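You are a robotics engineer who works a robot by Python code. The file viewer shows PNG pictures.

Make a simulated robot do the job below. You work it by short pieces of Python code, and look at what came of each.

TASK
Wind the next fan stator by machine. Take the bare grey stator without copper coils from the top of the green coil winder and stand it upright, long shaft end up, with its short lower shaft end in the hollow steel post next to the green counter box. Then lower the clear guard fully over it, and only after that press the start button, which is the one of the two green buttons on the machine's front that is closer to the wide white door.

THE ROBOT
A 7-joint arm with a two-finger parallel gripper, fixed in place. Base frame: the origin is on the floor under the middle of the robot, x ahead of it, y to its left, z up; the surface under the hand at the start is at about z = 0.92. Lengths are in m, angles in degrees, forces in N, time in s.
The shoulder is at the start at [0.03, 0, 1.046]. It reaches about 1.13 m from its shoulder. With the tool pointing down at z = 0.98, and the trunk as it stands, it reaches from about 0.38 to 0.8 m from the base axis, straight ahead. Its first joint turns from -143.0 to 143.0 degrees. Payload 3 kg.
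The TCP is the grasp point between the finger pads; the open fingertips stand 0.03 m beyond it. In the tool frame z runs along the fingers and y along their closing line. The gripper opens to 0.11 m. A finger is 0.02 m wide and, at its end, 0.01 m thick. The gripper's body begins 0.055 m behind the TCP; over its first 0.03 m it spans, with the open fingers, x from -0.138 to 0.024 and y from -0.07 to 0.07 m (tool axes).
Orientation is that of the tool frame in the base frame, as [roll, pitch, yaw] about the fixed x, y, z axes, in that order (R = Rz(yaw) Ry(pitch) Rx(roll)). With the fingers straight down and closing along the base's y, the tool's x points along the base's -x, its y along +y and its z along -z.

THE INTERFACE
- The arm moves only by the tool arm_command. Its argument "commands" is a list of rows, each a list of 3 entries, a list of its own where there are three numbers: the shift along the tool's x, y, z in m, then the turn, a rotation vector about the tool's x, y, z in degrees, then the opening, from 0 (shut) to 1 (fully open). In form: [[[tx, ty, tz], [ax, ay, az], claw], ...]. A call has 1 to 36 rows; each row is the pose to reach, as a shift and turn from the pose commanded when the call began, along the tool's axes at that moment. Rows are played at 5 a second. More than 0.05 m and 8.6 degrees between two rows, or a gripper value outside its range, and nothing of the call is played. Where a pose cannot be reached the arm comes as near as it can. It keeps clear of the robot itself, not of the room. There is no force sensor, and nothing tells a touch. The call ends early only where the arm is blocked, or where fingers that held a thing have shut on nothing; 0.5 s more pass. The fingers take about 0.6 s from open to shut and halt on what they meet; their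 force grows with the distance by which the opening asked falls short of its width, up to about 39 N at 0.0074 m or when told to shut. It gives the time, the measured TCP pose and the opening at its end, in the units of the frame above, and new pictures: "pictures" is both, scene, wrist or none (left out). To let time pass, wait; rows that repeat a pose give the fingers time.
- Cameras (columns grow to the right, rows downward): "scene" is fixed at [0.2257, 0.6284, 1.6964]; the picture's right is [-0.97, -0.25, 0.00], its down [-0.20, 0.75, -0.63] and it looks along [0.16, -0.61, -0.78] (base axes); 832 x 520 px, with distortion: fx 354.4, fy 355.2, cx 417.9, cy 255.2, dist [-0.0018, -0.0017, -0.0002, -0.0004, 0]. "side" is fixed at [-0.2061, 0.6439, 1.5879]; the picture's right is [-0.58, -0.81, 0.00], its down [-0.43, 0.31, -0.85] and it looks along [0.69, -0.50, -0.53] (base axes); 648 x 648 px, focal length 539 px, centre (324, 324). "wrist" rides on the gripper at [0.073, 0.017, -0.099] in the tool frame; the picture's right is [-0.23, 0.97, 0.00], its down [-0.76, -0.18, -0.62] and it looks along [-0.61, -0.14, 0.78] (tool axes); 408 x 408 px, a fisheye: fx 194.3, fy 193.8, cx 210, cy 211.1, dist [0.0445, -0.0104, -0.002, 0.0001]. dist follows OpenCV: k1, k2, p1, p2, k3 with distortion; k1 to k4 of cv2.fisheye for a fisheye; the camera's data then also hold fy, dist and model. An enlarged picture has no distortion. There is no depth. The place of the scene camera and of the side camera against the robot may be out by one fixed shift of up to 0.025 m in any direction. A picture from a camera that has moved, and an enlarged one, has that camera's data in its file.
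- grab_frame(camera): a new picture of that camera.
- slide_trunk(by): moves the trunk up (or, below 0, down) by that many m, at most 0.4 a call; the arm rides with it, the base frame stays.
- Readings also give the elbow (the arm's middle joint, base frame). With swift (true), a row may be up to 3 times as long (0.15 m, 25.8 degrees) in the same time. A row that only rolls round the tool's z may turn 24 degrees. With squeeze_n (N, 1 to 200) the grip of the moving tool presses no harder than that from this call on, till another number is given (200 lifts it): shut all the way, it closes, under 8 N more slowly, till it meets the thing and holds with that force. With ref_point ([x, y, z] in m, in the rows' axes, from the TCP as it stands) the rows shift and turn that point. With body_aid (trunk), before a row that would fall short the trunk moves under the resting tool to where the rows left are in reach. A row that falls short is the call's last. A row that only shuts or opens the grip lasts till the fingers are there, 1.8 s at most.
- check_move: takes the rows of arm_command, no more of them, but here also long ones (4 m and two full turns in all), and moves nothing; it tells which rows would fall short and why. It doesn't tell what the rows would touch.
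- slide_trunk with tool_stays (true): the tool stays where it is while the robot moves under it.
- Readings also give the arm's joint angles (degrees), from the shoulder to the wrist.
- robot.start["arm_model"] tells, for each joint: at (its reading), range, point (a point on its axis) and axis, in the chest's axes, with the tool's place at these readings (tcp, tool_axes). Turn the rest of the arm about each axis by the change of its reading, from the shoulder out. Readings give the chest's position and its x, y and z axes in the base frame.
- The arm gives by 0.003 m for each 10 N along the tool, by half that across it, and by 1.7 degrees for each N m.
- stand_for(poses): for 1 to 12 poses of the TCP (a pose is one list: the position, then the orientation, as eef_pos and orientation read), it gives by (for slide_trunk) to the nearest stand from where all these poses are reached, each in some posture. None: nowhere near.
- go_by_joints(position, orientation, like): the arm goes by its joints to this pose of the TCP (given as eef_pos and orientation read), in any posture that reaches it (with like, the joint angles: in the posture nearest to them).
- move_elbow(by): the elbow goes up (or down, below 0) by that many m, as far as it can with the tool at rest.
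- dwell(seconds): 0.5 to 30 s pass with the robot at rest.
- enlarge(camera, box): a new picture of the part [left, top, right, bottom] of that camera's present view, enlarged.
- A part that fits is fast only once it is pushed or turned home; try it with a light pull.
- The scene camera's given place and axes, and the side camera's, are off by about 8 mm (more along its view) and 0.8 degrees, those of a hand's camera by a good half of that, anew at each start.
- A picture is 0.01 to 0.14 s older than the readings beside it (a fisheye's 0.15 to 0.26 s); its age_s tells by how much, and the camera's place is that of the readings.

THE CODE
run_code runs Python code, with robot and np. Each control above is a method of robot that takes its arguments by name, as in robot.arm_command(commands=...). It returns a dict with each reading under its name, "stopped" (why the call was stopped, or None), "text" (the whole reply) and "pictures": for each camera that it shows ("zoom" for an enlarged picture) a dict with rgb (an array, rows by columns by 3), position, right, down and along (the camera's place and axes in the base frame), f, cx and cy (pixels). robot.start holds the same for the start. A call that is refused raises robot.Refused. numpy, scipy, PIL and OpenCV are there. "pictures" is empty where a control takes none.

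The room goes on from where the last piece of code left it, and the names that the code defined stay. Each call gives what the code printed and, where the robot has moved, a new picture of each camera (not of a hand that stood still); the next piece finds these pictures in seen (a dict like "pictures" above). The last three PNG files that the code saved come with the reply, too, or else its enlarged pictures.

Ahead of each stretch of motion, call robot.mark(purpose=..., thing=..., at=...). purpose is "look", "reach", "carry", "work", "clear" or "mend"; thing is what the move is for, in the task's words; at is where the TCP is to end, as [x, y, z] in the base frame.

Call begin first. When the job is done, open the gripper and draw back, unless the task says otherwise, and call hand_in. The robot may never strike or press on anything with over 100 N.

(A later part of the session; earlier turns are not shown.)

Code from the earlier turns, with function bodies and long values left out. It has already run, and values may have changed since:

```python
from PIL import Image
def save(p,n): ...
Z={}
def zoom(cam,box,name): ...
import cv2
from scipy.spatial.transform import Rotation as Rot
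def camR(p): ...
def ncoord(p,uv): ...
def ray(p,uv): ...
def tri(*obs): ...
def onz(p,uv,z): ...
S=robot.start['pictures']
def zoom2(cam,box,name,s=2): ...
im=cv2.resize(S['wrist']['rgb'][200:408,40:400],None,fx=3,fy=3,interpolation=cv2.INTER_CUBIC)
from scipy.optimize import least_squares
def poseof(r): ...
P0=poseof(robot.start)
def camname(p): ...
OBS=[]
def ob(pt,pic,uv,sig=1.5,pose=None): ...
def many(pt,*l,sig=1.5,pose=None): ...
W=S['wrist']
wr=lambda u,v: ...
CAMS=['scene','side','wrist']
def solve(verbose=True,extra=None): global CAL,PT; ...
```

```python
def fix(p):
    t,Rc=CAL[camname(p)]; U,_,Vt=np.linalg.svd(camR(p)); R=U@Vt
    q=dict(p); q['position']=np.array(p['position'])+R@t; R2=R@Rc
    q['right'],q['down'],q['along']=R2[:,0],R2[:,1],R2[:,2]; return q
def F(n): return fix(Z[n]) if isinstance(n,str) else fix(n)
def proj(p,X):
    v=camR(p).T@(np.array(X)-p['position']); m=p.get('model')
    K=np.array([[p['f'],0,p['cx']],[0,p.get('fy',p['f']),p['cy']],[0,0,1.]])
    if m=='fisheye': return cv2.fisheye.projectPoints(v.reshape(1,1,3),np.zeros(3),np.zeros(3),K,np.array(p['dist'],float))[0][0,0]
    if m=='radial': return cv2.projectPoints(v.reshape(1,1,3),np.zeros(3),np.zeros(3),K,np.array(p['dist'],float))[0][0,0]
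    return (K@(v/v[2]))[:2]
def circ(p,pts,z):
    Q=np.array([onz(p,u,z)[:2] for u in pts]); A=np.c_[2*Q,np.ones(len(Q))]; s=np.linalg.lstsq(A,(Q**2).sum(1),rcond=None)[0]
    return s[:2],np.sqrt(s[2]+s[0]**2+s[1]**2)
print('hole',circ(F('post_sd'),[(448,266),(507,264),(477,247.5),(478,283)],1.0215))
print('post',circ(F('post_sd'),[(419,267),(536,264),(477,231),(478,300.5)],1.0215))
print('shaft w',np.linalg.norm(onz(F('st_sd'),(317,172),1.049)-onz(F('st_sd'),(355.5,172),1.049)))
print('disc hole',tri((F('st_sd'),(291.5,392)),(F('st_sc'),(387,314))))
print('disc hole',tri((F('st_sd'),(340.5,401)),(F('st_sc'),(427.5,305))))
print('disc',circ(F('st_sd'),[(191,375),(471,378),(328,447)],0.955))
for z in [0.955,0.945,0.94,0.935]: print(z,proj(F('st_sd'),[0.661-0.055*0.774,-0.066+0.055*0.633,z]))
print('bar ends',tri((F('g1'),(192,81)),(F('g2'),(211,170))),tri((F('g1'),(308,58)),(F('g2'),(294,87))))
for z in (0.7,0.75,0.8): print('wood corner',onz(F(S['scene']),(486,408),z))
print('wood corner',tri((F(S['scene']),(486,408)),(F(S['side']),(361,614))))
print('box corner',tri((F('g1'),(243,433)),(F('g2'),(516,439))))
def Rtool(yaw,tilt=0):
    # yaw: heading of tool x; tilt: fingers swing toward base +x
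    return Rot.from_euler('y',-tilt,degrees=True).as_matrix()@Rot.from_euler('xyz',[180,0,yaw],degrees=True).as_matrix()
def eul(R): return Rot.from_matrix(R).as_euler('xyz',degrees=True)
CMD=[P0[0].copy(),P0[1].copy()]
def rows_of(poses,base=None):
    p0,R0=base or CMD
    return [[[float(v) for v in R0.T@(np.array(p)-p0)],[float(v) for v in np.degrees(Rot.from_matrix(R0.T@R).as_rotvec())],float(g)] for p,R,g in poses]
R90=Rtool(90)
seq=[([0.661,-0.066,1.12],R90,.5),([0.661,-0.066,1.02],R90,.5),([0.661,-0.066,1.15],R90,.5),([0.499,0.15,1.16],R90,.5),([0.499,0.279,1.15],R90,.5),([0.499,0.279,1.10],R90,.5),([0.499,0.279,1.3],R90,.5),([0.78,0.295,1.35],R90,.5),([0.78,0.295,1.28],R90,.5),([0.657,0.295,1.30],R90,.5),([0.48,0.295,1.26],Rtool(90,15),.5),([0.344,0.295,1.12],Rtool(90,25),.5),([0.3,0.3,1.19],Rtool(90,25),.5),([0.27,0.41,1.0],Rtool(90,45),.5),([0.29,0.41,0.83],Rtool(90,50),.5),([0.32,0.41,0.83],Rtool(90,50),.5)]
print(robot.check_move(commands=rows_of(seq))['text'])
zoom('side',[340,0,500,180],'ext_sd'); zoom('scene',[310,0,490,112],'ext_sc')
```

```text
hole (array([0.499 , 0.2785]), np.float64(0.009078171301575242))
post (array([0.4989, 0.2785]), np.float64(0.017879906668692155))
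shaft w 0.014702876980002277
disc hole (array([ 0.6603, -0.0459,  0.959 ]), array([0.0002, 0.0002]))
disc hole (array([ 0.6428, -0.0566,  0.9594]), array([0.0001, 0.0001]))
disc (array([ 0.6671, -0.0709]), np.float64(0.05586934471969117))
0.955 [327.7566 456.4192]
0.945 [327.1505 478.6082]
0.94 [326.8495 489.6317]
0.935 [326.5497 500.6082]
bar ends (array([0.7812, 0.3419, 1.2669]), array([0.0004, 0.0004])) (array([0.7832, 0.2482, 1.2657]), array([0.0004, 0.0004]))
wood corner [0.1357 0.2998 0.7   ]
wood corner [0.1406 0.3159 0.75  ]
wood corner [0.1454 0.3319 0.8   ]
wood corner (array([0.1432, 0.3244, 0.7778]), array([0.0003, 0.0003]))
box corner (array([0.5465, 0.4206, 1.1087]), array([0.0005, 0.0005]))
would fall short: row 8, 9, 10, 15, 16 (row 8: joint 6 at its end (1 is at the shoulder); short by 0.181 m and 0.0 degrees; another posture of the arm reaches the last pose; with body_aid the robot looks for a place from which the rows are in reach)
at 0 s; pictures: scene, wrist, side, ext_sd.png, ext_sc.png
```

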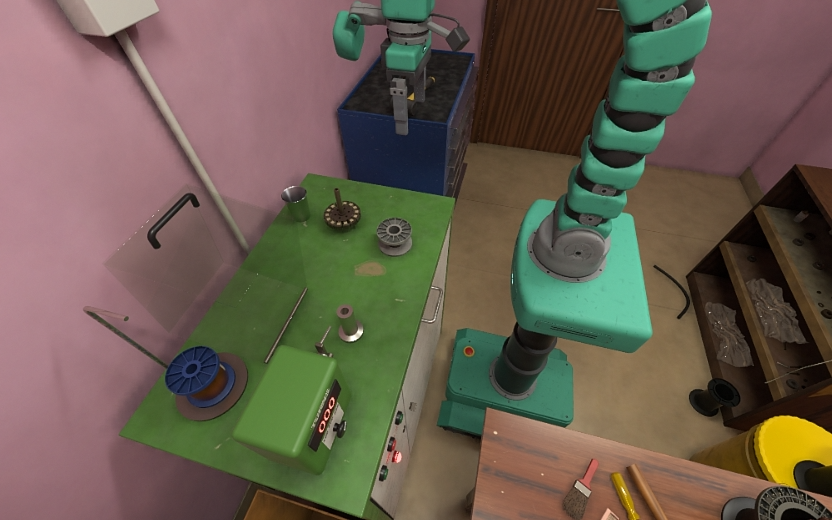

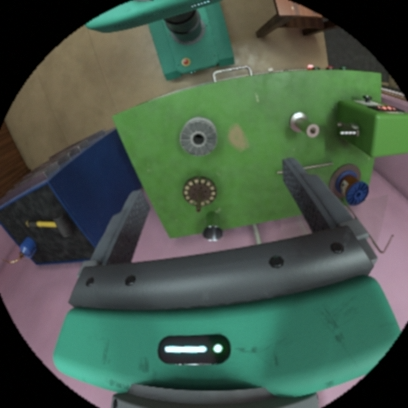

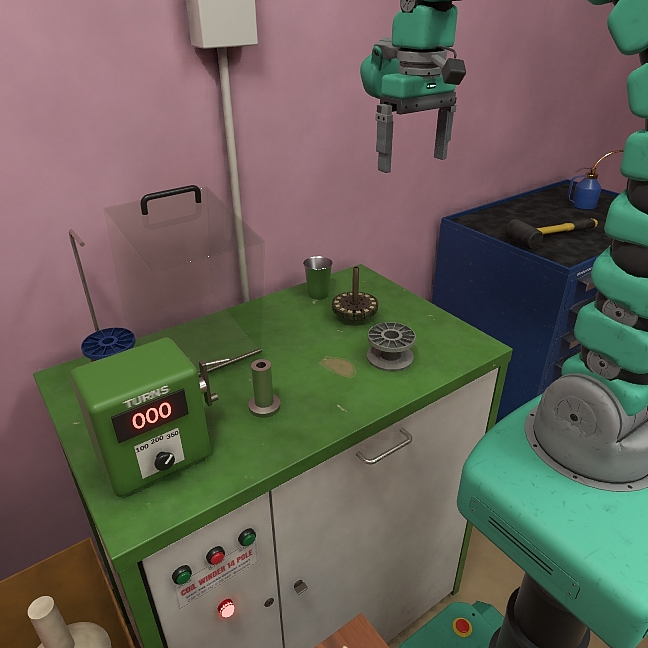

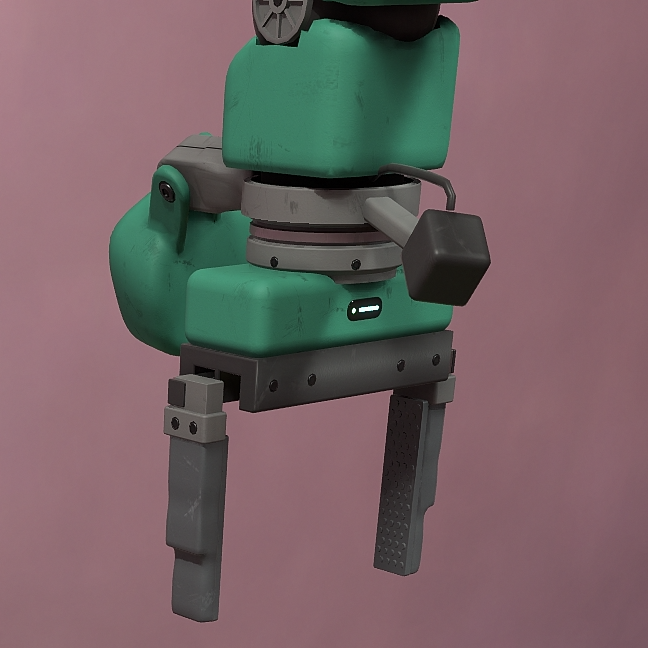

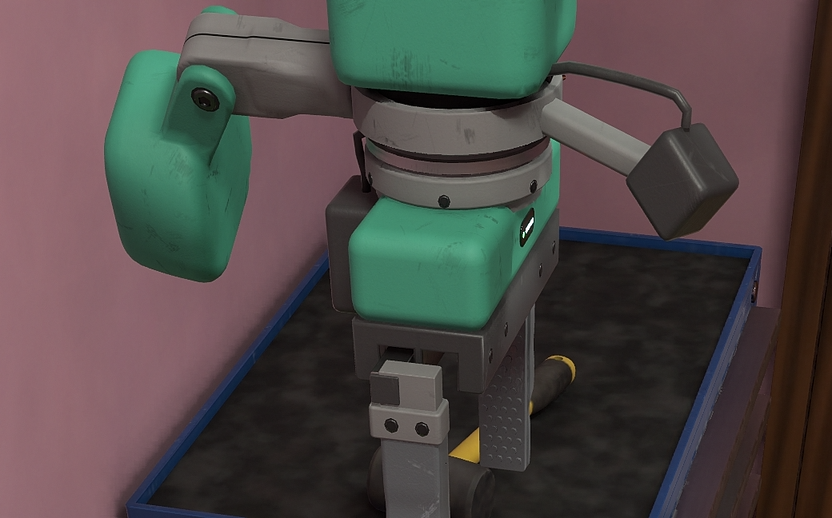

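```python
def sf(*ps):
    r=robot.stand_for(poses=[[float(v) for v in list(p)+list(eul(R))] for p,R in ps]); return r['text']
for t in (20,30,40,50,60): print('open',t,sf(([0.775,0.295,1.28],Rtool(90,t))))
for t in (20,30,40,50,60,70): print('closed',t,sf(([0.335,0.295,1.12],Rtool(90,t))))
for t in (20,30,40,45,50,60,70): print('btn',t,sf(([0.31,0.41,0.83],Rtool(90,t))))
```

```text
open 20 by: None
open 30 by: 0.0
open 40 by: 0.0
open 50 by: 0.0
open 60 by: 0.0
closed 20 by: 0.0
closed 30 by: 0.0
closed 40 by: 0.0
closed 50 by: -0.1
closed 60 by: -0.1
closed 70 by: -0.2
btn 20 by: 0.0
btn 30 by: 0.0
btn 40 by: 0.0
btn 45 by: 0.0
btn 50 by: 0.0
btn 60 by: 0.0
btn 70 by: 0.0
at 0 s; pictures: scene, wrist, side
```

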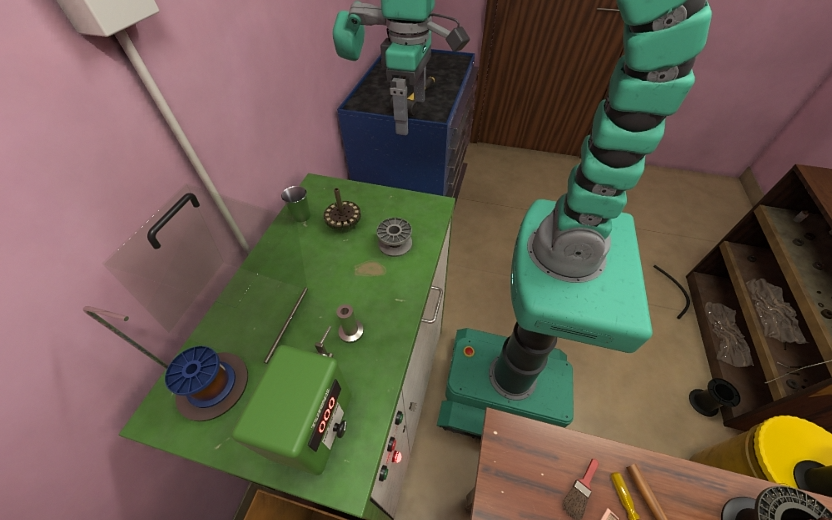

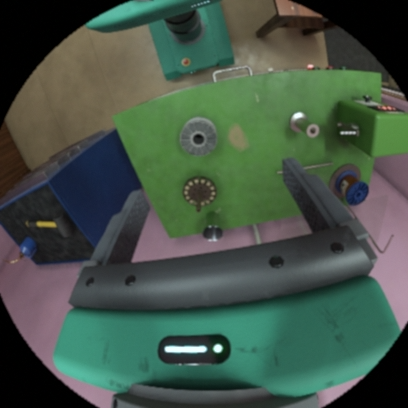

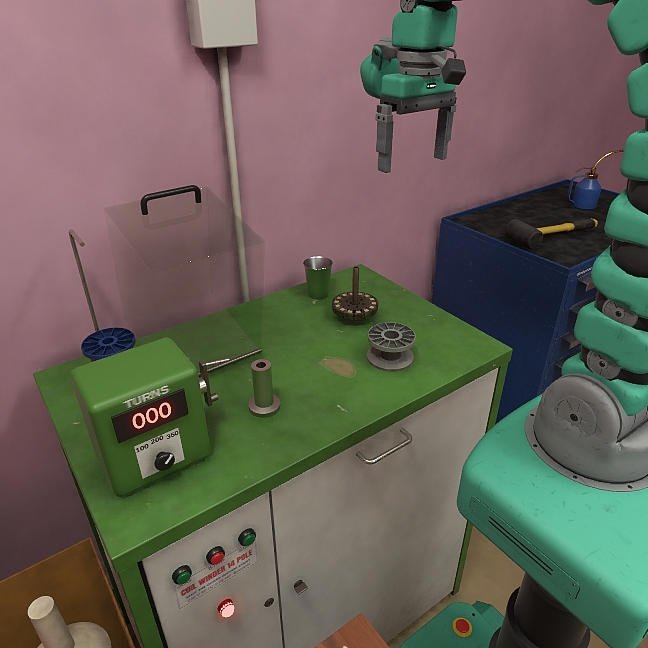

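```python
from scipy.spatial.transform import Slerp
from scipy.interpolate import PchipInterpolator
GR=[1.0]
def path(way,step=0.04,ang=7.0,ease=3,smooth=0.0,start=None):
    # way: list of (p,R,g) ; flowing path from the commanded pose with eased ends
    W=[start or (CMD[0],CMD[1],GR[0])]+list(way)
    P=np.array([w[0] for w in W],float); Rs=Rot.from_matrix([w[1] for w in W]); G=[w[2] for w in W]
    d=[max(np.linalg.norm(P[i+1]-P[i])/step,np.degrees((Rs[i].inv()*Rs[i+1]).magnitude())/ang,1e-3) for i in range(len(W)-1)]
    s=np.r_[0,np.cumsum(d)]; L=s[-1]
    n=max(2,int(np.ceil(L+min(ease-1,L))))
    v=np.array([min(1,(i+.7)/ease,(n-i-.3)/ease) for i in range(n)]); u=np.minimum(np.cumsum(v)/v.sum()*L,L)
    f=PchipInterpolator(s,P) if len(W)>2 else (lambda t:P[0]+(P[1]-P[0])*t/L)
    sl=Slerp(s,Rs)
    return [(f(t),sl(t).as_matrix(),float(np.interp(t,s,G))) for t in u]
LAST=[None]
def play(poses,**kw):
    r=robot.arm_command(commands=rows_of(poses),**kw); LAST[0]=r
    if r['stopped'] is None:
        CMD[0]=np.array(poses[-1][0],float); CMD[1]=poses[-1][1]; GR[0]=poses[-1][2]
    print(r['text']); return r
def chk(poses):
    r=robot.check_move(commands=rows_of(poses)); print(len(poses),r['text']); return r
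pre=[0.661,-0.066,1.11]
ps=path([([0.645,-0.060,1.17],R90,0.45),(pre,R90,0.45)])
c=chk(ps); print({k:v for k,v in c.items() if k not in('pictures',)})
if 'would fall short' not in c['text']:
    robot.mark(purpose='reach',thing='bare grey stator',at=[0.661,-0.066,1.025])
    play(ps)
```

```text
17 every row is in reach
{'stopped': None, 'text': 'every row is in reach', 'every row is in reach': ''}
t: 4.5
eef_pos: [0.6581, -0.0647, 1.1104]
orientation: [-179.9, -0.1, 90.2]
grip_width: 0.0502
joint angles: [17.9, 15.4, -9.2, 14.5, 13.3, 24.9, 82.0]
elbow: [0.4418, -0.0385, 1.4546]
joints allow a turn about the tool's z of: [90.0, -250.0]
trunk travel left (down, up): [-0.424, 0.066]
chest position: [0.0004, 0.0001, 1.1299]
chest axes: [[1.0, 0.0, -0.0005], [0.0, 1.0, 0.0], [0.0005, 0.0, 1.0]]
at 5 s; pictures: scene, wrist, side
```

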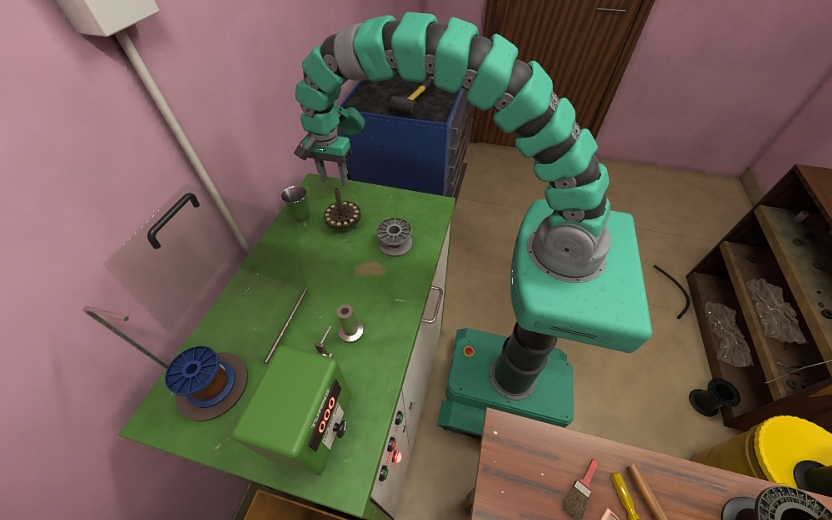

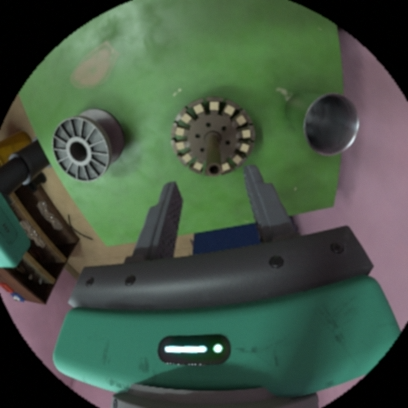

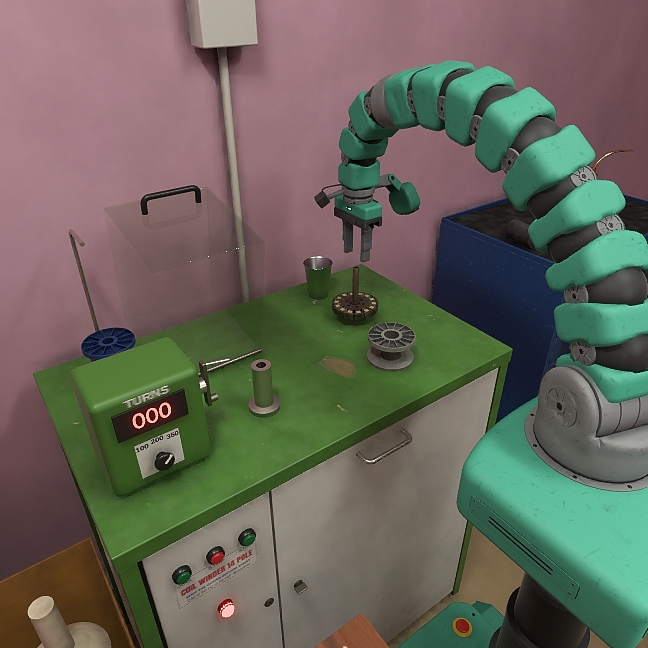

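```python
P1=poseof(LAST[0]); W1=seen['wrist']
r=robot.grab_frame(camera='wrist'); print(r['text'], r.keys()); print(r['pictures']['wrist']['position'],W1['position'])
print(P0[1].T@(S['wrist']['position']-P0[0]),P1[1].T@(W1['position']-P1[0]))
print(P0[1].T@camR(S['wrist']));print(P1[1].T@camR(W1))
zoom2('wrist',[150,80,280,210],'w1')
zoom('side',[305,185,413,293],'sd1')
zoom('scene',[260,120,399,207],'sc1')
for n in ['w1','sd1','sc1']:
    print(n,'shaft',proj(F(n),PT['shaft']),[ (k,proj(F(n),P1[0]+P1[1]@PT[k]).round(1)) for k in ['s1','s2','s3','s4','led']])
```

```text
taken dict_keys(['stopped', 'text', 'taken', 'pictures'])
[0.6769 0.0087 1.2094] [0.6769 0.0087 1.2094]
[ 0.0736  0.0182 -0.0972] [ 0.0735  0.0189 -0.0989]
[[-0.2277 -0.7627 -0.6053]
 [ 0.9737 -0.1776 -0.1425]
 [ 0.0012 -0.622   0.7832]]
[[-0.2293 -0.7613 -0.6065]
 [ 0.9733 -0.1793 -0.143 ]
 [ 0.0001 -0.6231  0.7821]]
w1 shaft [393.8394 595.2495] [('s1', array([1101. , 1015.5])), ('s2', array([ 715.8, 1072.6])), ('s3', array([ -75. , 1188.1])), ('s4', array([-350.1, 1226.8])), ('led', array([ 404.7, 1598. ]))]
sd1 shaft [306.2785 495.4308] [('s1', array([190.1, 171.8])), ('s2', array([224. , 187.9])), ('s3', array([309.9, 228.9])), ('s4', array([346.5, 246.6])), ('led', array([253.3, 140.2]))]
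sc1 shaft [456.7612 413.6327] [('s1', array([287.1, 210.9])), ('s2', array([331.5, 217.7])), ('s3', array([440.9, 235. ])), ('s4', array([486.4, 242.4])), ('led', array([358. , 177.4]))]
at 5 s; pictures: w1.png, sd1.png, sc1.png
```

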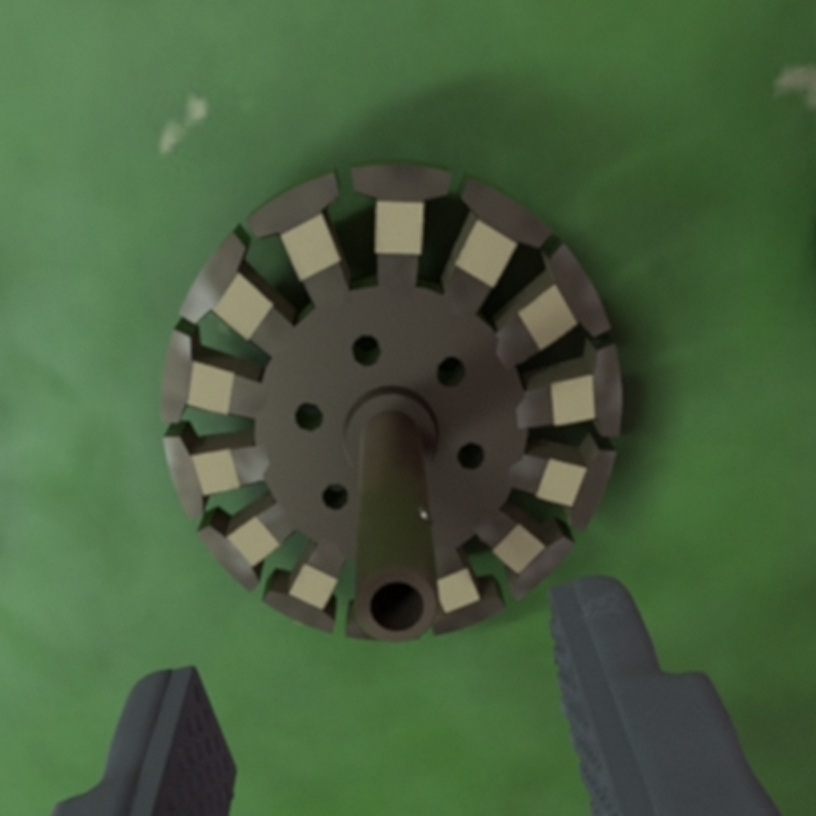

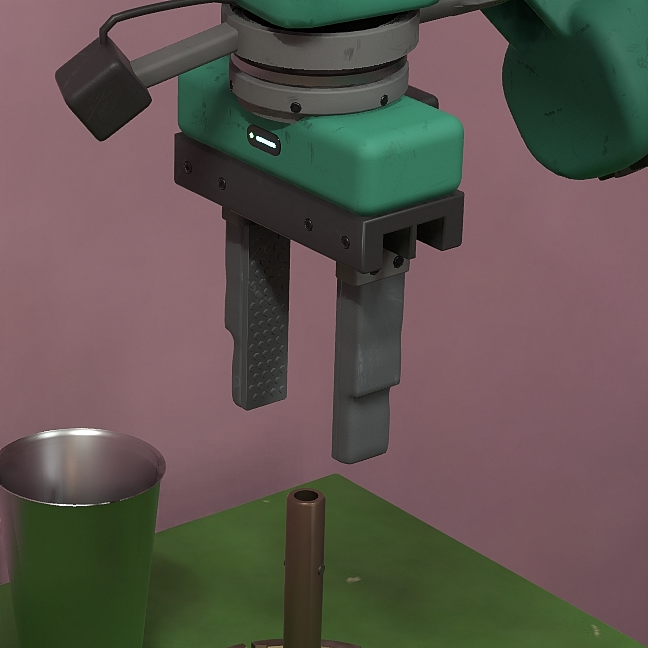

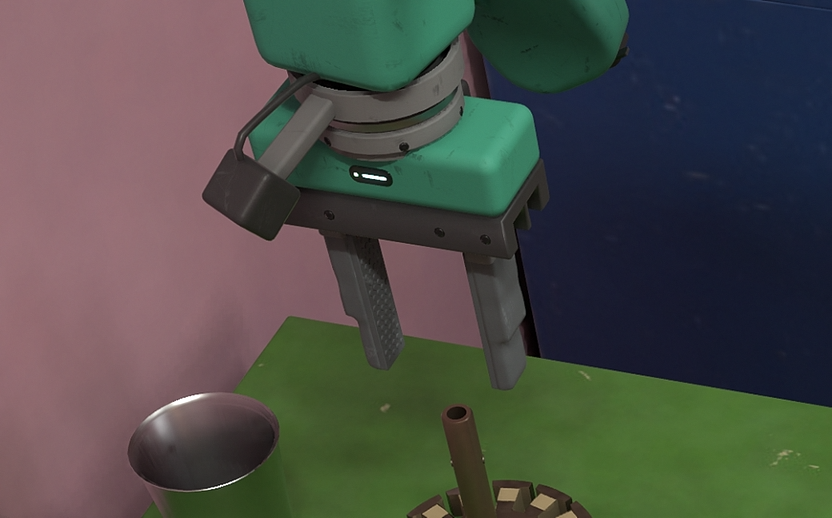

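```python
zoom2('wrist',[45,105,135,195],'w1b')
zoom2('wrist',[270,85,400,215],'w1c')
zoom2('wrist',[90,150,200,260],'w1d')
print(proj(F('w1b'),PT['spool']))
for k in ['cup','T_far','T_m1']: print(k,proj(F('w1c'),PT[k]))
for k in ['T_fr','T_m3']: print(k,proj(F('w1d'),PT[k]))
```

```text
[415.5549 475.2126]
cup [300.8753 598.9594]
T_far [282.5632 793.4662]
T_m1 [187.2273 757.2991]
T_fr [166.1617 693.0936]
T_m3 [673.0442 502.9403]
at 5 s; pictures: w1b.png, w1c.png, w1d.png
```

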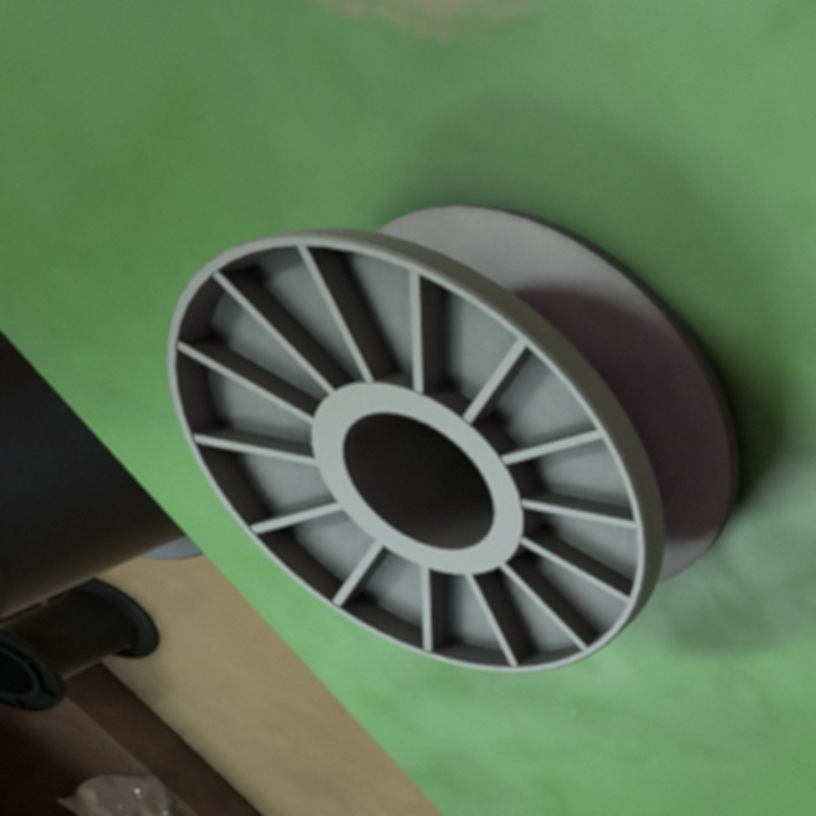

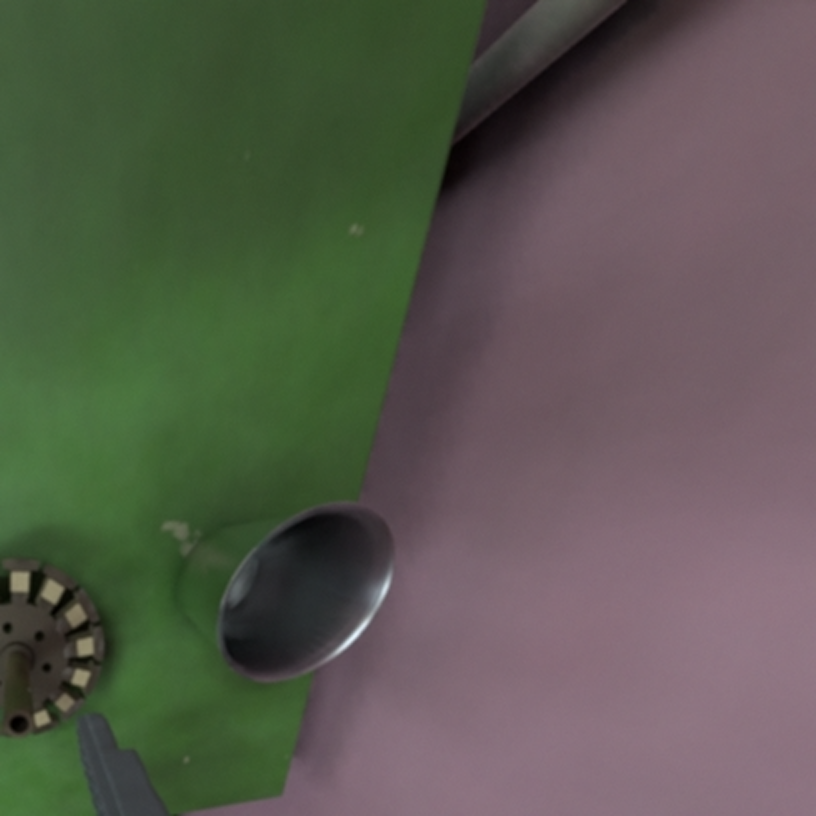

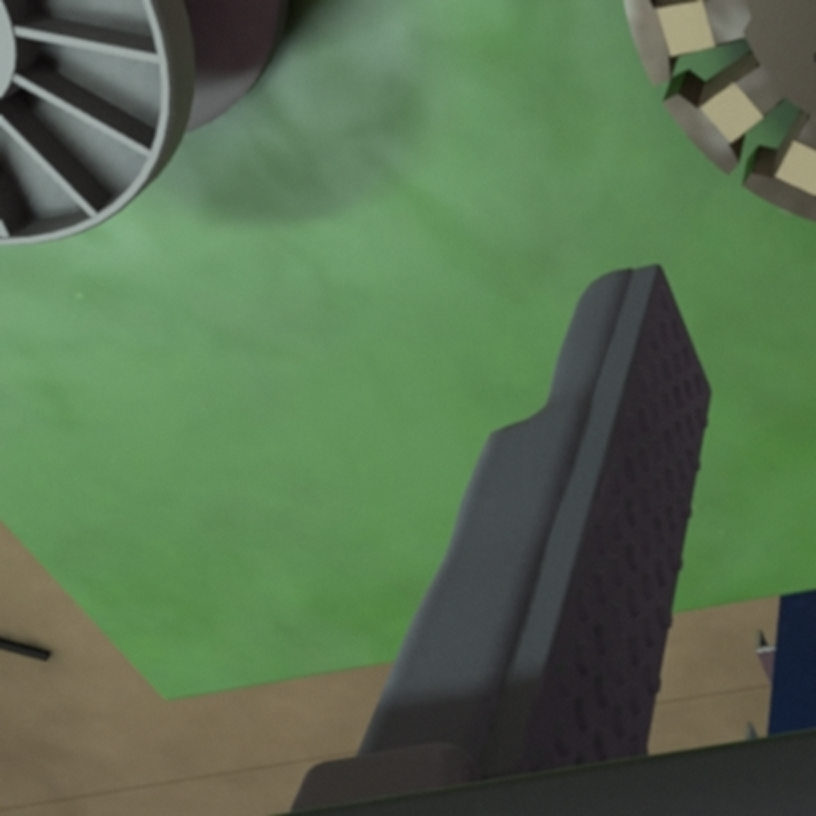

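```python
def orth(R): U,_,Vt=np.linalg.svd(R); return U@Vt
RWC=orth((P0[1].T@camR(S['wrist'])+P1[1].T@camR(W1))/2); TWC=np.array([0.073,0.0172,-0.099])
ST={}
def stand(k,r,w):
    p,R=poseof(r); Rw=orth(camR(w))@RWC.T; pw=np.array(w['position'])-Rw@TWC
    ST[k]=dict(p=(p+pw)/2,R=orth((R+Rw)/2),wpos=np.array(w['position']),read=p,pw=pw,cmd=CMD[0].copy()); print('stand',k,p,pw,'cmd',CMD[0],eul(R),eul(Rw))
stand(0,robot.start,S['wrist']); stand(1,LAST[0],W1)
for o in OBS:
    o['st']=0; o['tool']=o['pose'] is not None
def many(pt,*l,sig=1.5,st=None,tool=False):
    for pic,uv in l:
        ob(pt,pic,uv,sig,None); OBS[-1]['st']=st; OBS[-1]['tool']=tool
many('shaft',('w1',(396.5,605.5)),st=1,sig=1)
many('spool',('w1b',(418.5,480.5)),st=1,sig=2)
many('T_m1',('w1c',(186,759.5)),st=1,sig=1)
many('T_far',('w1c',(282,795)),st=1,sig=1.5)
many('T_fr',('w1d',(165,700)),st=1,sig=3)
many('h1',('w1',(366.5,349.5)),('st_sd',(291.5,392)),('st_sc',(387,314)),('st_w',(239.5,188.5)),st=1,sig=1); OBS[-1]['st']=0
many('h2',('w1',(308.5,416.5)),('st_sd',(340.5,401)),('st_sc',(427.5,305)),('st_w',(213,167.5)),st=1,sig=1); OBS[-1]['st']=0
many('h3',('w1',(451,371)),('st_sd',(282,366.5)),('st_sc',(360.5,295.5)),('st_w',(232.5,217.5)),st=1,sig=1); OBS[-1]['st']=0
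many('h4',('w1',(335,496.5)),('st_sd',(379.5,384.5)),('st_sc',(440.5,277)),('st_w',(179,176.5)),st=1,sig=1); OBS[-1]['st']=0
many('s1',('sd1',(188,167.5)),st=1,tool=True,sig=1)
many('s2',('sd1',(222,183.5)),('sc1',(329.5,215.5)),st=1,tool=True,sig=1)
many('s3',('sd1',(308,224.5)),('sc1',(439.5,232.5)),st=1,tool=True,sig=1)
many('s4',('sd1',(345.5,242)),('sc1',(485.5,239.5)),st=1,tool=True,sig=1)
many('led',('sd1',(251.5,135.5)),('sc1',(356,174.5)),st=1,tool=True,sig=1)
KNOWN={'fa':(-0.01,-0.055,0.03),'fb':(0.01,-0.055,0.03),'fc':(0.01,0.055,0.03)}
def solve(show=None):
    global CAL,PT,POSE
    names=sorted({o['pt'] for o in OBS}); idx={n:i for i,n in enumerate(names)}
    sk=sorted(ST); b0=18+6*len(sk)
    x0=np.zeros(b0+3*len(names)+1); x0[-1]=0.92
    for n in names:
        if n in PT: x0[b0+3*idx[n]:b0+3+3*idx[n]]=PT[n]; continue
        A=np.zeros((3,3));b=np.zeros(3)
        for o in OBS:
            if o['pt']==n:
                oo,d=o['o'],o['R']@o['d']
                if o['tool']: s=ST[o['st']]; oo=s['R'].T@(oo-s['p']); d=s['R'].T@d
                M=np.eye(3)-np.outer(d,d);A+=M;b+=M@oo
        x0[b0+3*idx[n]:b0+3+3*idx[n]]=np.linalg.solve(A,b)
    def res(x,det=False):
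        r=[];C={c:(x[6*i:6*i+3],Rot.from_rotvec(x[6*i+3:6*i+6]).as_matrix()) for i,c in enumerate(CAMS)}
        Q={}
        for i,k in enumerate(sk):
            v=x[18+6*i:24+6*i]; Q[k]=(ST[k]['p']+v[:3],Rot.from_rotvec(v[3:]).as_matrix()@ST[k]['R'])
            r+=list(v[:3]/0.0009)+list(v[3:]/np.radians(0.1))
        P={n:x[b0+3*i:b0+3+3*i] for n,i in idx.items()}; D=[]
        for o in OBS:
            X=P[o['pt']]
            if o['tool']: X=Q[o['st']][0]+Q[o['st']][1]@X
            t,Rc=C[o['cam']]
            if o['cam']=='wrist': q=Q[o['st']]; oo=q[0]+q[1]@TWC; RR=q[1]@RWC
            else: oo,RR=o['o'],o['R']
            v=Rc.T@(RR.T@(X-oo)-t); v=v/np.linalg.norm(v)
            e=(v-o['d'])/o['s']; r+=list(e)
            if det: D.append((o['pt'],o['pic'],round(float(np.linalg.norm(e)),1)))
        for i,c in enumerate(CAMS):
            r+=list(x[6*i:6*i+3]/(0.015 if c!='wrist' else 0.004)); r+=list(x[6*i+3:6*i+6]/np.radians(0.7 if c!='wrist' else 0.4))
        for n in names:
            if n.startswith('T_m'): r.append((P[n][2]-x[-1])/0.0003)
            elif n.startswith('T_'): r.append((P[n][2]-x[-1]+0.001)/0.001)
        r.append((x[-1]-0.92)/0.004)
        for n,v in KNOWN.items(): r+=list((P[n]-v)/0.0008)
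        for a,b in [('s1','s4'),('s2','s3')]: r+=list((P[a]-P[b]*[1,-1,1])/0.0003)
        if det: return C,P,D,Q
        return np.array(r)
    s=least_squares(res,x0,loss='soft_l1',f_scale=2,x_scale=0.01,max_nfev=40)
    CAL,PT,D,POSE=res(s.x,True)
    sd=np.sqrt(np.diag(np.linalg.pinv(s.jac.T@s.jac)))
    print('cost',s.cost,'table z',s.x[-1])
    for i,c in enumerate(CAMS): print(c,s.x[6*i:6*i+3],np.degrees(s.x[6*i+3:6*i+6]))
    for k in sk: print('pose',k,POSE[k][0],eul(POSE[k][1]))
    for n in (show or names): print(n,PT[n],sd[b0+3*idx[n]:b0+3+3*idx[n]])
    print([d for d in D if d[2]>2])
def fix(p):
    c=camname(p); t,Rc=CAL[c]; R=orth(camR(p)); o=np.array(p['position'])
    if c=='wrist':
        for k in POSE:
            if np.allclose(ST[k]['wpos'],o,atol=2e-4): R=POSE[k][1]@RWC; o=POSE[k][0]+POSE[k][1]@TWC; break
    q=dict(p); q['position']=o+R@t; R2=R@Rc
    q['right'],q['down'],q['along']=R2[:,0],R2[:,1],R2[:,2]; return q
solve()
print('disc centre',(PT['h3']+PT['h4'])/2)
```

```text
stand 0 [0.408  0.0295 1.3901] [0.4073 0.0305 1.3883] cmd [ 0.661 -0.066  1.11 ] [180.    0.1 180. ] [-179.9812    0.0495 -179.9523]
stand 1 [ 0.6581 -0.0647  1.1104] [ 0.6598 -0.0643  1.1104] cmd [ 0.661 -0.066  1.11 ] [-179.9   -0.1   90.2] [-179.9187   -0.0495   90.1524]
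cost 8.645037418846577 table z 0.9201346697228028
scene [-0.0083 -0.0107 -0.0062] [ 0.3216 -0.2831  0.0989]
side [ 0.0042 -0.0113 -0.0042] [-0.4638 -0.3943  0.1139]
wrist [-0.0009 -0.0008  0.0007] [ 0.3044 -0.1907  0.321 ]
pose 0 [0.4079 0.0297 1.3892] [-179.9622    0.0805  179.9955]
pose 1 [ 0.6586 -0.0642  1.1102] [-179.9339   -0.097    90.1887]
T_far [ 0.8774 -0.2603  0.9192] [0.0024 0.0022 0.0018]
T_fr [ 0.3474 -0.2611  0.9193] [0.0018 0.002  0.0017]
T_m1 [ 0.7863 -0.197   0.9201] [0.0016 0.0016 0.0015]
T_m2 [ 0.6862 -0.2522  0.9202] [0.0016 0.0017 0.0015]
T_m3 [ 0.5545 -0.2171  0.9201] [0.0015 0.0018 0.0015]
T_m4 [0.5894 0.261  0.9201] [0.0015 0.0015 0.0015]
cup [ 0.7978 -0.0552  1.0122] [0.0028 0.0024 0.0024]
esscrew [ 0.2    -0.1095  0.2414] [0.0022 0.0027 0.0044]
fa [-0.0096 -0.0556  0.0302] [0.0005 0.0005 0.0006]
fb [ 0.0098 -0.0553  0.0299] [0.0005 0.0005 0.0006]
fc [0.0098 0.0554 0.03  ] [0.0006 0.0004 0.0006]
fly [0.4989 0.3395 1.0579] [0.0016 0.0016 0.0016]
gA [0.8382 0.4109 1.2442] [0.0072 0.003  0.0039]
gB [0.8376 0.197  1.2435] [0.0072 0.0042 0.0039]
gC [0.6069 0.4094 1.1999] [0.004  0.0024 0.0031]
h1 [ 0.6596 -0.0461  0.9573] [0.001  0.001  0.0014]
h2 [ 0.6425 -0.0573  0.9574] [0.001  0.001  0.0014]
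h3 [ 0.6779 -0.0553  0.9573] [0.001  0.001  0.0014]
h4 [ 0.6437 -0.0778  0.9574] [0.001  0.001  0.0014]
hf1 [0.789  0.3493 1.2335] [0.0063 0.0031 0.0037]
hf2 [0.7905 0.2392 1.2331] [0.0063 0.0037 0.0037]
hingeL [0.6577 0.4049 0.9297] [0.0022 0.0021 0.0026]
hingeR [0.6576 0.1946 0.9287] [0.0018 0.0015 0.0021]
hub [ 0.6612 -0.0669  0.9587] [0.0023 0.0021 0.0026]
jog [0.3364 0.5291 0.808 ] [0.0025 0.0025 0.0036]
latch [0.3366 0.3144 0.5783] [0.0022 0.0023 0.0038]
led [ 0.0243  0.0065 -0.0873] [0.0007 0.0003 0.0008]
post [0.4991 0.2793 1.0196] [0.0014 0.0014 0.0014]
s1 [ 0.0229  0.0457 -0.0635] [0.0006 0.0003 0.0007]
s2 [ 0.0229  0.0251 -0.0635] [0.0006 0.0002 0.0007]
s3 [ 0.0229 -0.0251 -0.0635] [0.0006 0.0003 0.0007]
s4 [ 0.0229 -0.0457 -0.0635] [0.0006 0.0003 0.0007]
shaft [ 0.6606 -0.0665  1.05  ] [0.0009 0.001  0.0012]
spool [ 0.479  -0.0196  0.9805] [0.0009 0.001  0.0013]
start [0.3361 0.4117 0.8089] [0.0023 0.0023 0.0036]
stop [0.3362 0.4704 0.808 ] [0.0024 0.0024 0.0036]
[]
disc centre [ 0.6608 -0.0665  0.9573]
at 5 s; pictures: none, as the robot has not moved
```

```python
CMD[0]=POSE[1][0].copy(); CMD[1]=POSE[1][1].copy()
g=[0.6607,-0.0665,1.02]
robot.mark(purpose='reach',thing='bare grey stator',at=g)
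ps=path([([0.6606,-0.0664,1.06],R90,0.36),(g,R90,0.30)],step=0.025,ease=2)
r=play(ps,pictures='wrist')
stand(2,r,r['pictures']['wrist'])
zoom2('wrist',[140,110,290,260],'w2')
zoom('side',[300,220,408,328],'sd2')
zoom('scene',[265,150,404,237],'sc2')
for n in ['w2','sd2','sc2']:
    print(n,'shaft',proj(F(n),PT['shaft']),[ (k,proj(F(n),ST[2]['p']+ST[2]['R']@PT[k]).round(1)) for k in ['s1','s2','s3','s4','led']])
print([(k,proj(F('w2'),PT[k]).round(1)) for k in ['h1','h2','h3','h4']])
```

```text
t: 6.2
eef_pos: [0.6616, -0.067, 1.0191]
orientation: [-179.9, 0.3, 89.7]
grip_width: 0.032
joint angles: [17.5, 17.5, -9.8, 16.0, 12.9, 20.8, 82.5]
elbow: [0.4705, -0.0396, 1.4035]
joints allow a turn about the tool's z of: [90.0, -250.0]
trunk travel left (down, up): [-0.424, 0.066]
chest position: [0.0007, -0.0, 1.1299]
chest axes: [[1.0, 0.0, -0.0008], [0.0, 1.0, 0.0001], [0.0008, -0.0001, 1.0]]
stand 2 [ 0.6616 -0.067   1.0191] [ 0.6609 -0.0654  1.0201] cmd [ 0.6607 -0.0665  1.02  ] [-179.9    0.3   89.7] [-179.8863    0.4279   89.7957]
w2 shaft [389.1455 725.4593] [('s1', array([1076.4,  767.5])), ('s2', array([715.1, 818.1])), ('s3', array([-23.8, 922.3])), ('s4', array([-281.1,  958.4])), ('led', array([ 433.5, 1319.9]))]
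sd2 shaft [336.7166 285.3748] [('s1', array([215.6, 180.6])), ('s2', array([247.9, 198.9])), ('s3', array([329.5, 245. ])), ('s4', array([364.6, 264.8])), ('led', array([275.4, 158. ]))]
sc2 shaft [427.2787 234.3583] [('s1', array([299.6, 194.5])), ('s2', array([341. , 201.8])), ('s3', array([442.9, 219.9])), ('s4', array([485.3, 227.4])), ('led', array([366.4, 168.7]))]
[('h1', array([351.4, 244. ])), ('h2', array([276.8, 325.1])), ('h3', array([464.1, 269.5])), ('h4', array([314.3, 418.3]))]
at 6 s; pictures: scene, wrist, side, w2.png, sd2.png, sc2.png
```

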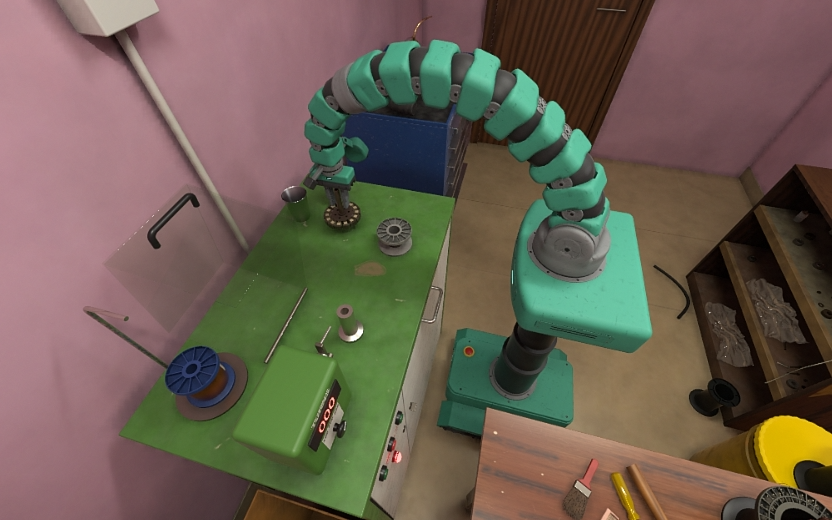

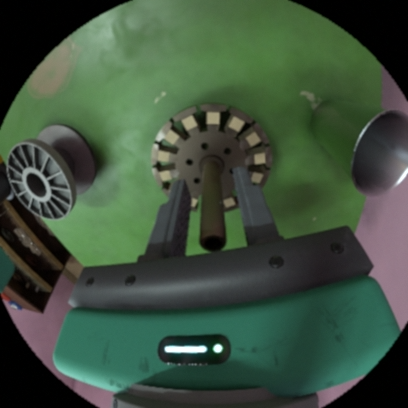

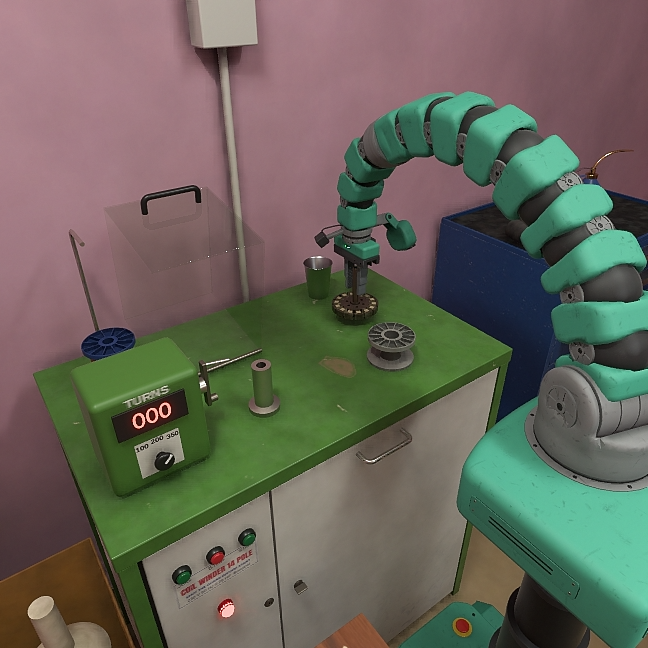

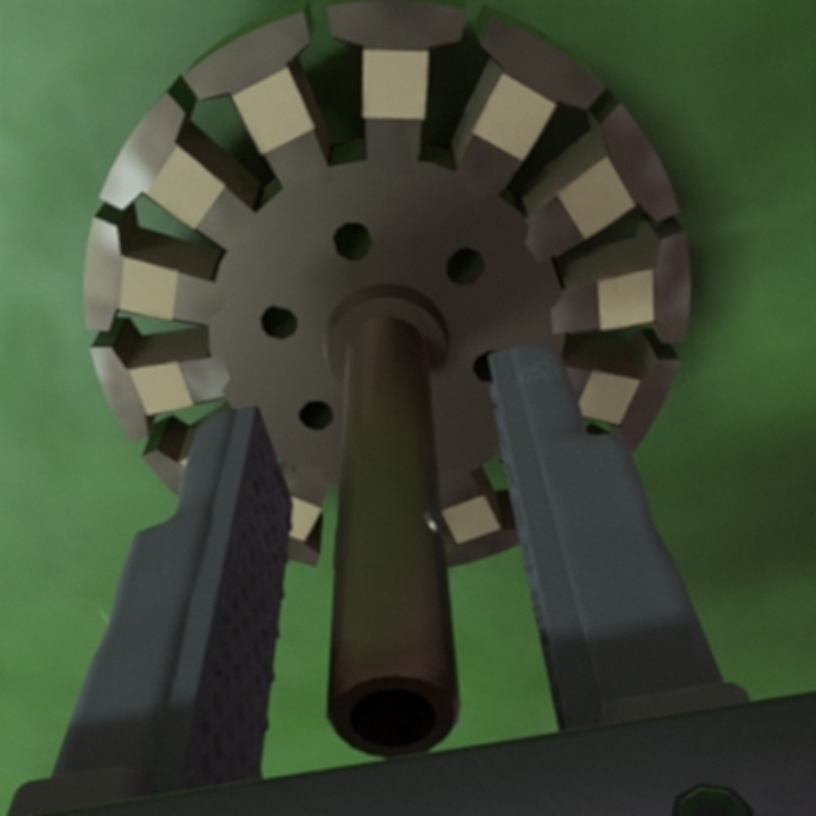

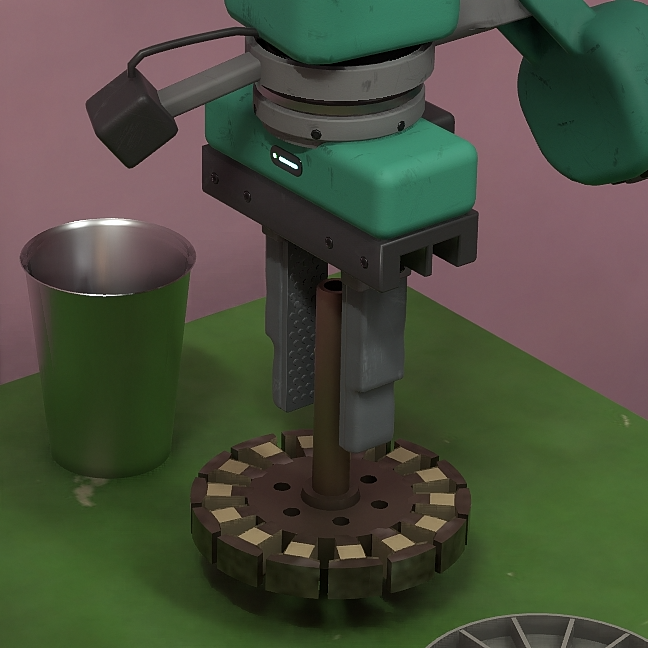

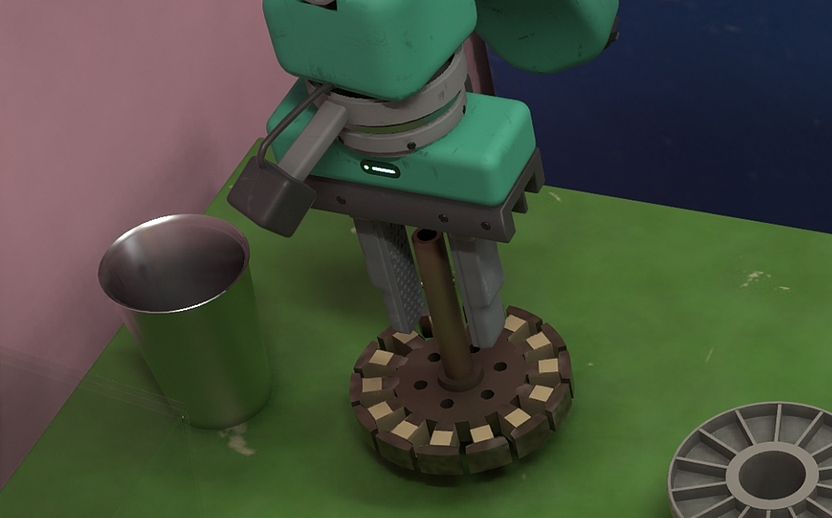

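```python
many('shaft',('w2',(393,716)),st=2,sig=1.5)
for k,uv in [('h1',(352.5,241)),('h2',(279,322)),('h3',(465.5,266)),('h4',(316,415))]: many(k,('w2',uv),st=2,sig=1)
many('s1',('sd2',(215,179)),st=2,tool=True,sig=1)
many('s2',('sd2',(247.5,196.5)),('sc2',(341.5,200.5)),st=2,tool=True,sig=1)
many('s3',('sd2',(329,243)),('sc2',(443.5,218.5)),st=2,tool=True,sig=1)
many('s4',('sd2',(364,262.5)),('sc2',(486,226)),st=2,tool=True,sig=1)
many('led',('sd2',(275,155.5)),('sc2',(366.5,167)),st=2,tool=True,sig=1)
solve(['shaft','post','fly','start'])
print('disc',circ(F('w2'),[(84,280),(690,290),(395,1),(140,130),(650,150),(250,28),(540,32)],0.9573))
print('shaft in tool',POSE[2][1].T@(PT['shaft']-POSE[2][0]))
robot.mark(purpose='reach',thing='bare grey stator',at=g)
r=play([(CMD[0],CMD[1],0.0)],squeeze_n=38)
```

```text
cost 10.106461191395882 table z 0.9191902606373196
scene [-0.0082 -0.0101 -0.0076] [ 0.3174 -0.2778  0.1099]
side [ 0.0037 -0.0107 -0.0062] [-0.4591 -0.3811  0.1277]
wrist [-0.0009 -0.0007  0.0003] [ 0.3035 -0.1859  0.339 ]
pose 0 [0.4079 0.0297 1.3892] [-179.9555    0.0753  179.9926]
pose 1 [ 0.659  -0.0644  1.1097] [-179.9361   -0.1034   90.1915]
pose 2 [ 0.661  -0.0659  1.0202] [-179.896     0.3749   89.7437]
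shaft [ 0.6611 -0.0668  1.0492] [0.0007 0.0008 0.001 ]
post [0.4992 0.2798 1.0189] [0.0013 0.0012 0.0012]
fly [0.499  0.3402 1.0573] [0.0016 0.0015 0.0015]
start [0.336  0.4126 0.8077] [0.0022 0.0021 0.0034]
[]
disc (array([ 0.6615, -0.0659]), np.float64(0.05540234156018349))
shaft in tool [-0.0011  0.0001 -0.029 ]
t: 6.7
eef_pos: [0.6618, -0.0671, 1.019]
orientation: [180.0, 0.3, 89.7]
grip_width: 0.0146
joint angles: [17.5, 17.5, -9.7, 16.1, 13.0, 20.7, 82.4]
elbow: [0.4705, -0.0396, 1.4035]
joints allow a turn about the tool's z of: [90.0, -250.0]
trunk travel left (down, up): [-0.424, 0.066]
chest position: [0.0006, 0.0001, 1.13]
chest axes: [[1.0, 0.0, -0.0007], [0.0, 1.0, 0.0], [0.0007, 0.0, 1.0]]
at 7 s; pictures: scene, wrist, side
```

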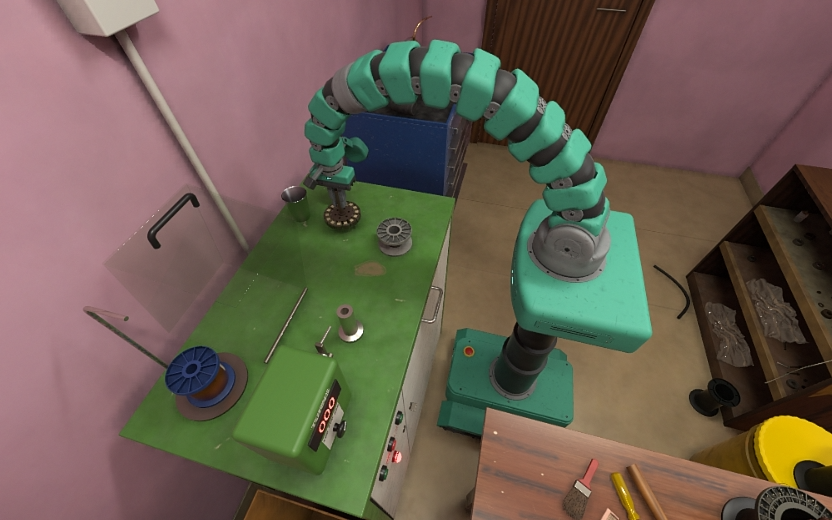

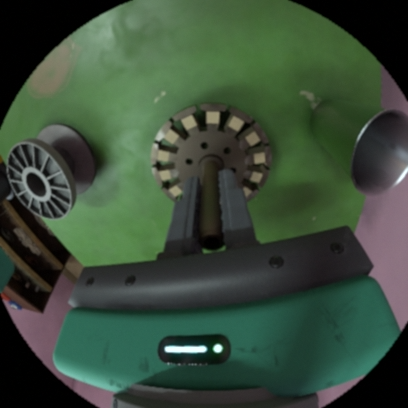

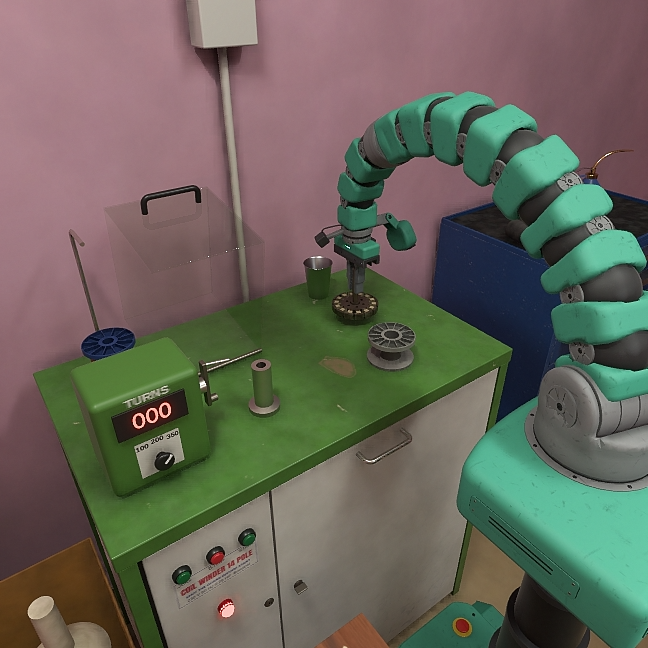

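```python
hov=[0.4992,0.2795,1.145]
ps=path([([0.659,-0.065,1.07],R90,0),([0.60,-0.01,1.135],R90,0),([0.52,0.09,1.155],R90,0),([0.4995,0.20,1.157],R90,0),(hov,R90,0)],step=0.033,ease=4)
c=chk(ps)
if 'would fall short' not in c['text']:
    robot.mark(purpose='carry',thing='bare grey stator',at=[0.4992,0.280,1.104])
    r=play(ps,pictures='wrist')
    stand(3,r,r['pictures']['wrist'])
    zoom2('wrist',[140,110,290,260],'w3')
    zoom('side',[195,270,325,400],'sd3')
    zoom('scene',[260,235,420,335],'sc3')
```

```text
18 every row is in reach
t: 10.8
eef_pos: [0.5001, 0.2785, 1.1434]
orientation: [-179.8, 0.4, 89.6]
grip_width: 0.0146
joint angles: [-9.9, 9.3, -18.8, 19.4, 34.2, 24.1, 108.2]
elbow: [0.2989, 0.2171, 1.4967]
joints allow a turn about the tool's z of: [60.0, -300.0]
trunk travel left (down, up): [-0.424, 0.066]
chest position: [0.0006, 0.0002, 1.1299]
chest axes: [[1.0, 0.0, -0.0007], [0.0, 1.0, -0.0001], [0.0007, 0.0001, 1.0]]
stand 3 [0.5001 0.2785 1.1434] [0.5003 0.2782 1.1426] cmd [0.4992 0.2795 1.145 ] [-179.8    0.4   89.6] [-179.7918    0.491    89.7243]
at 11 s; pictures: scene, wrist, side, w3.png, sd3.png, sc3.png
```

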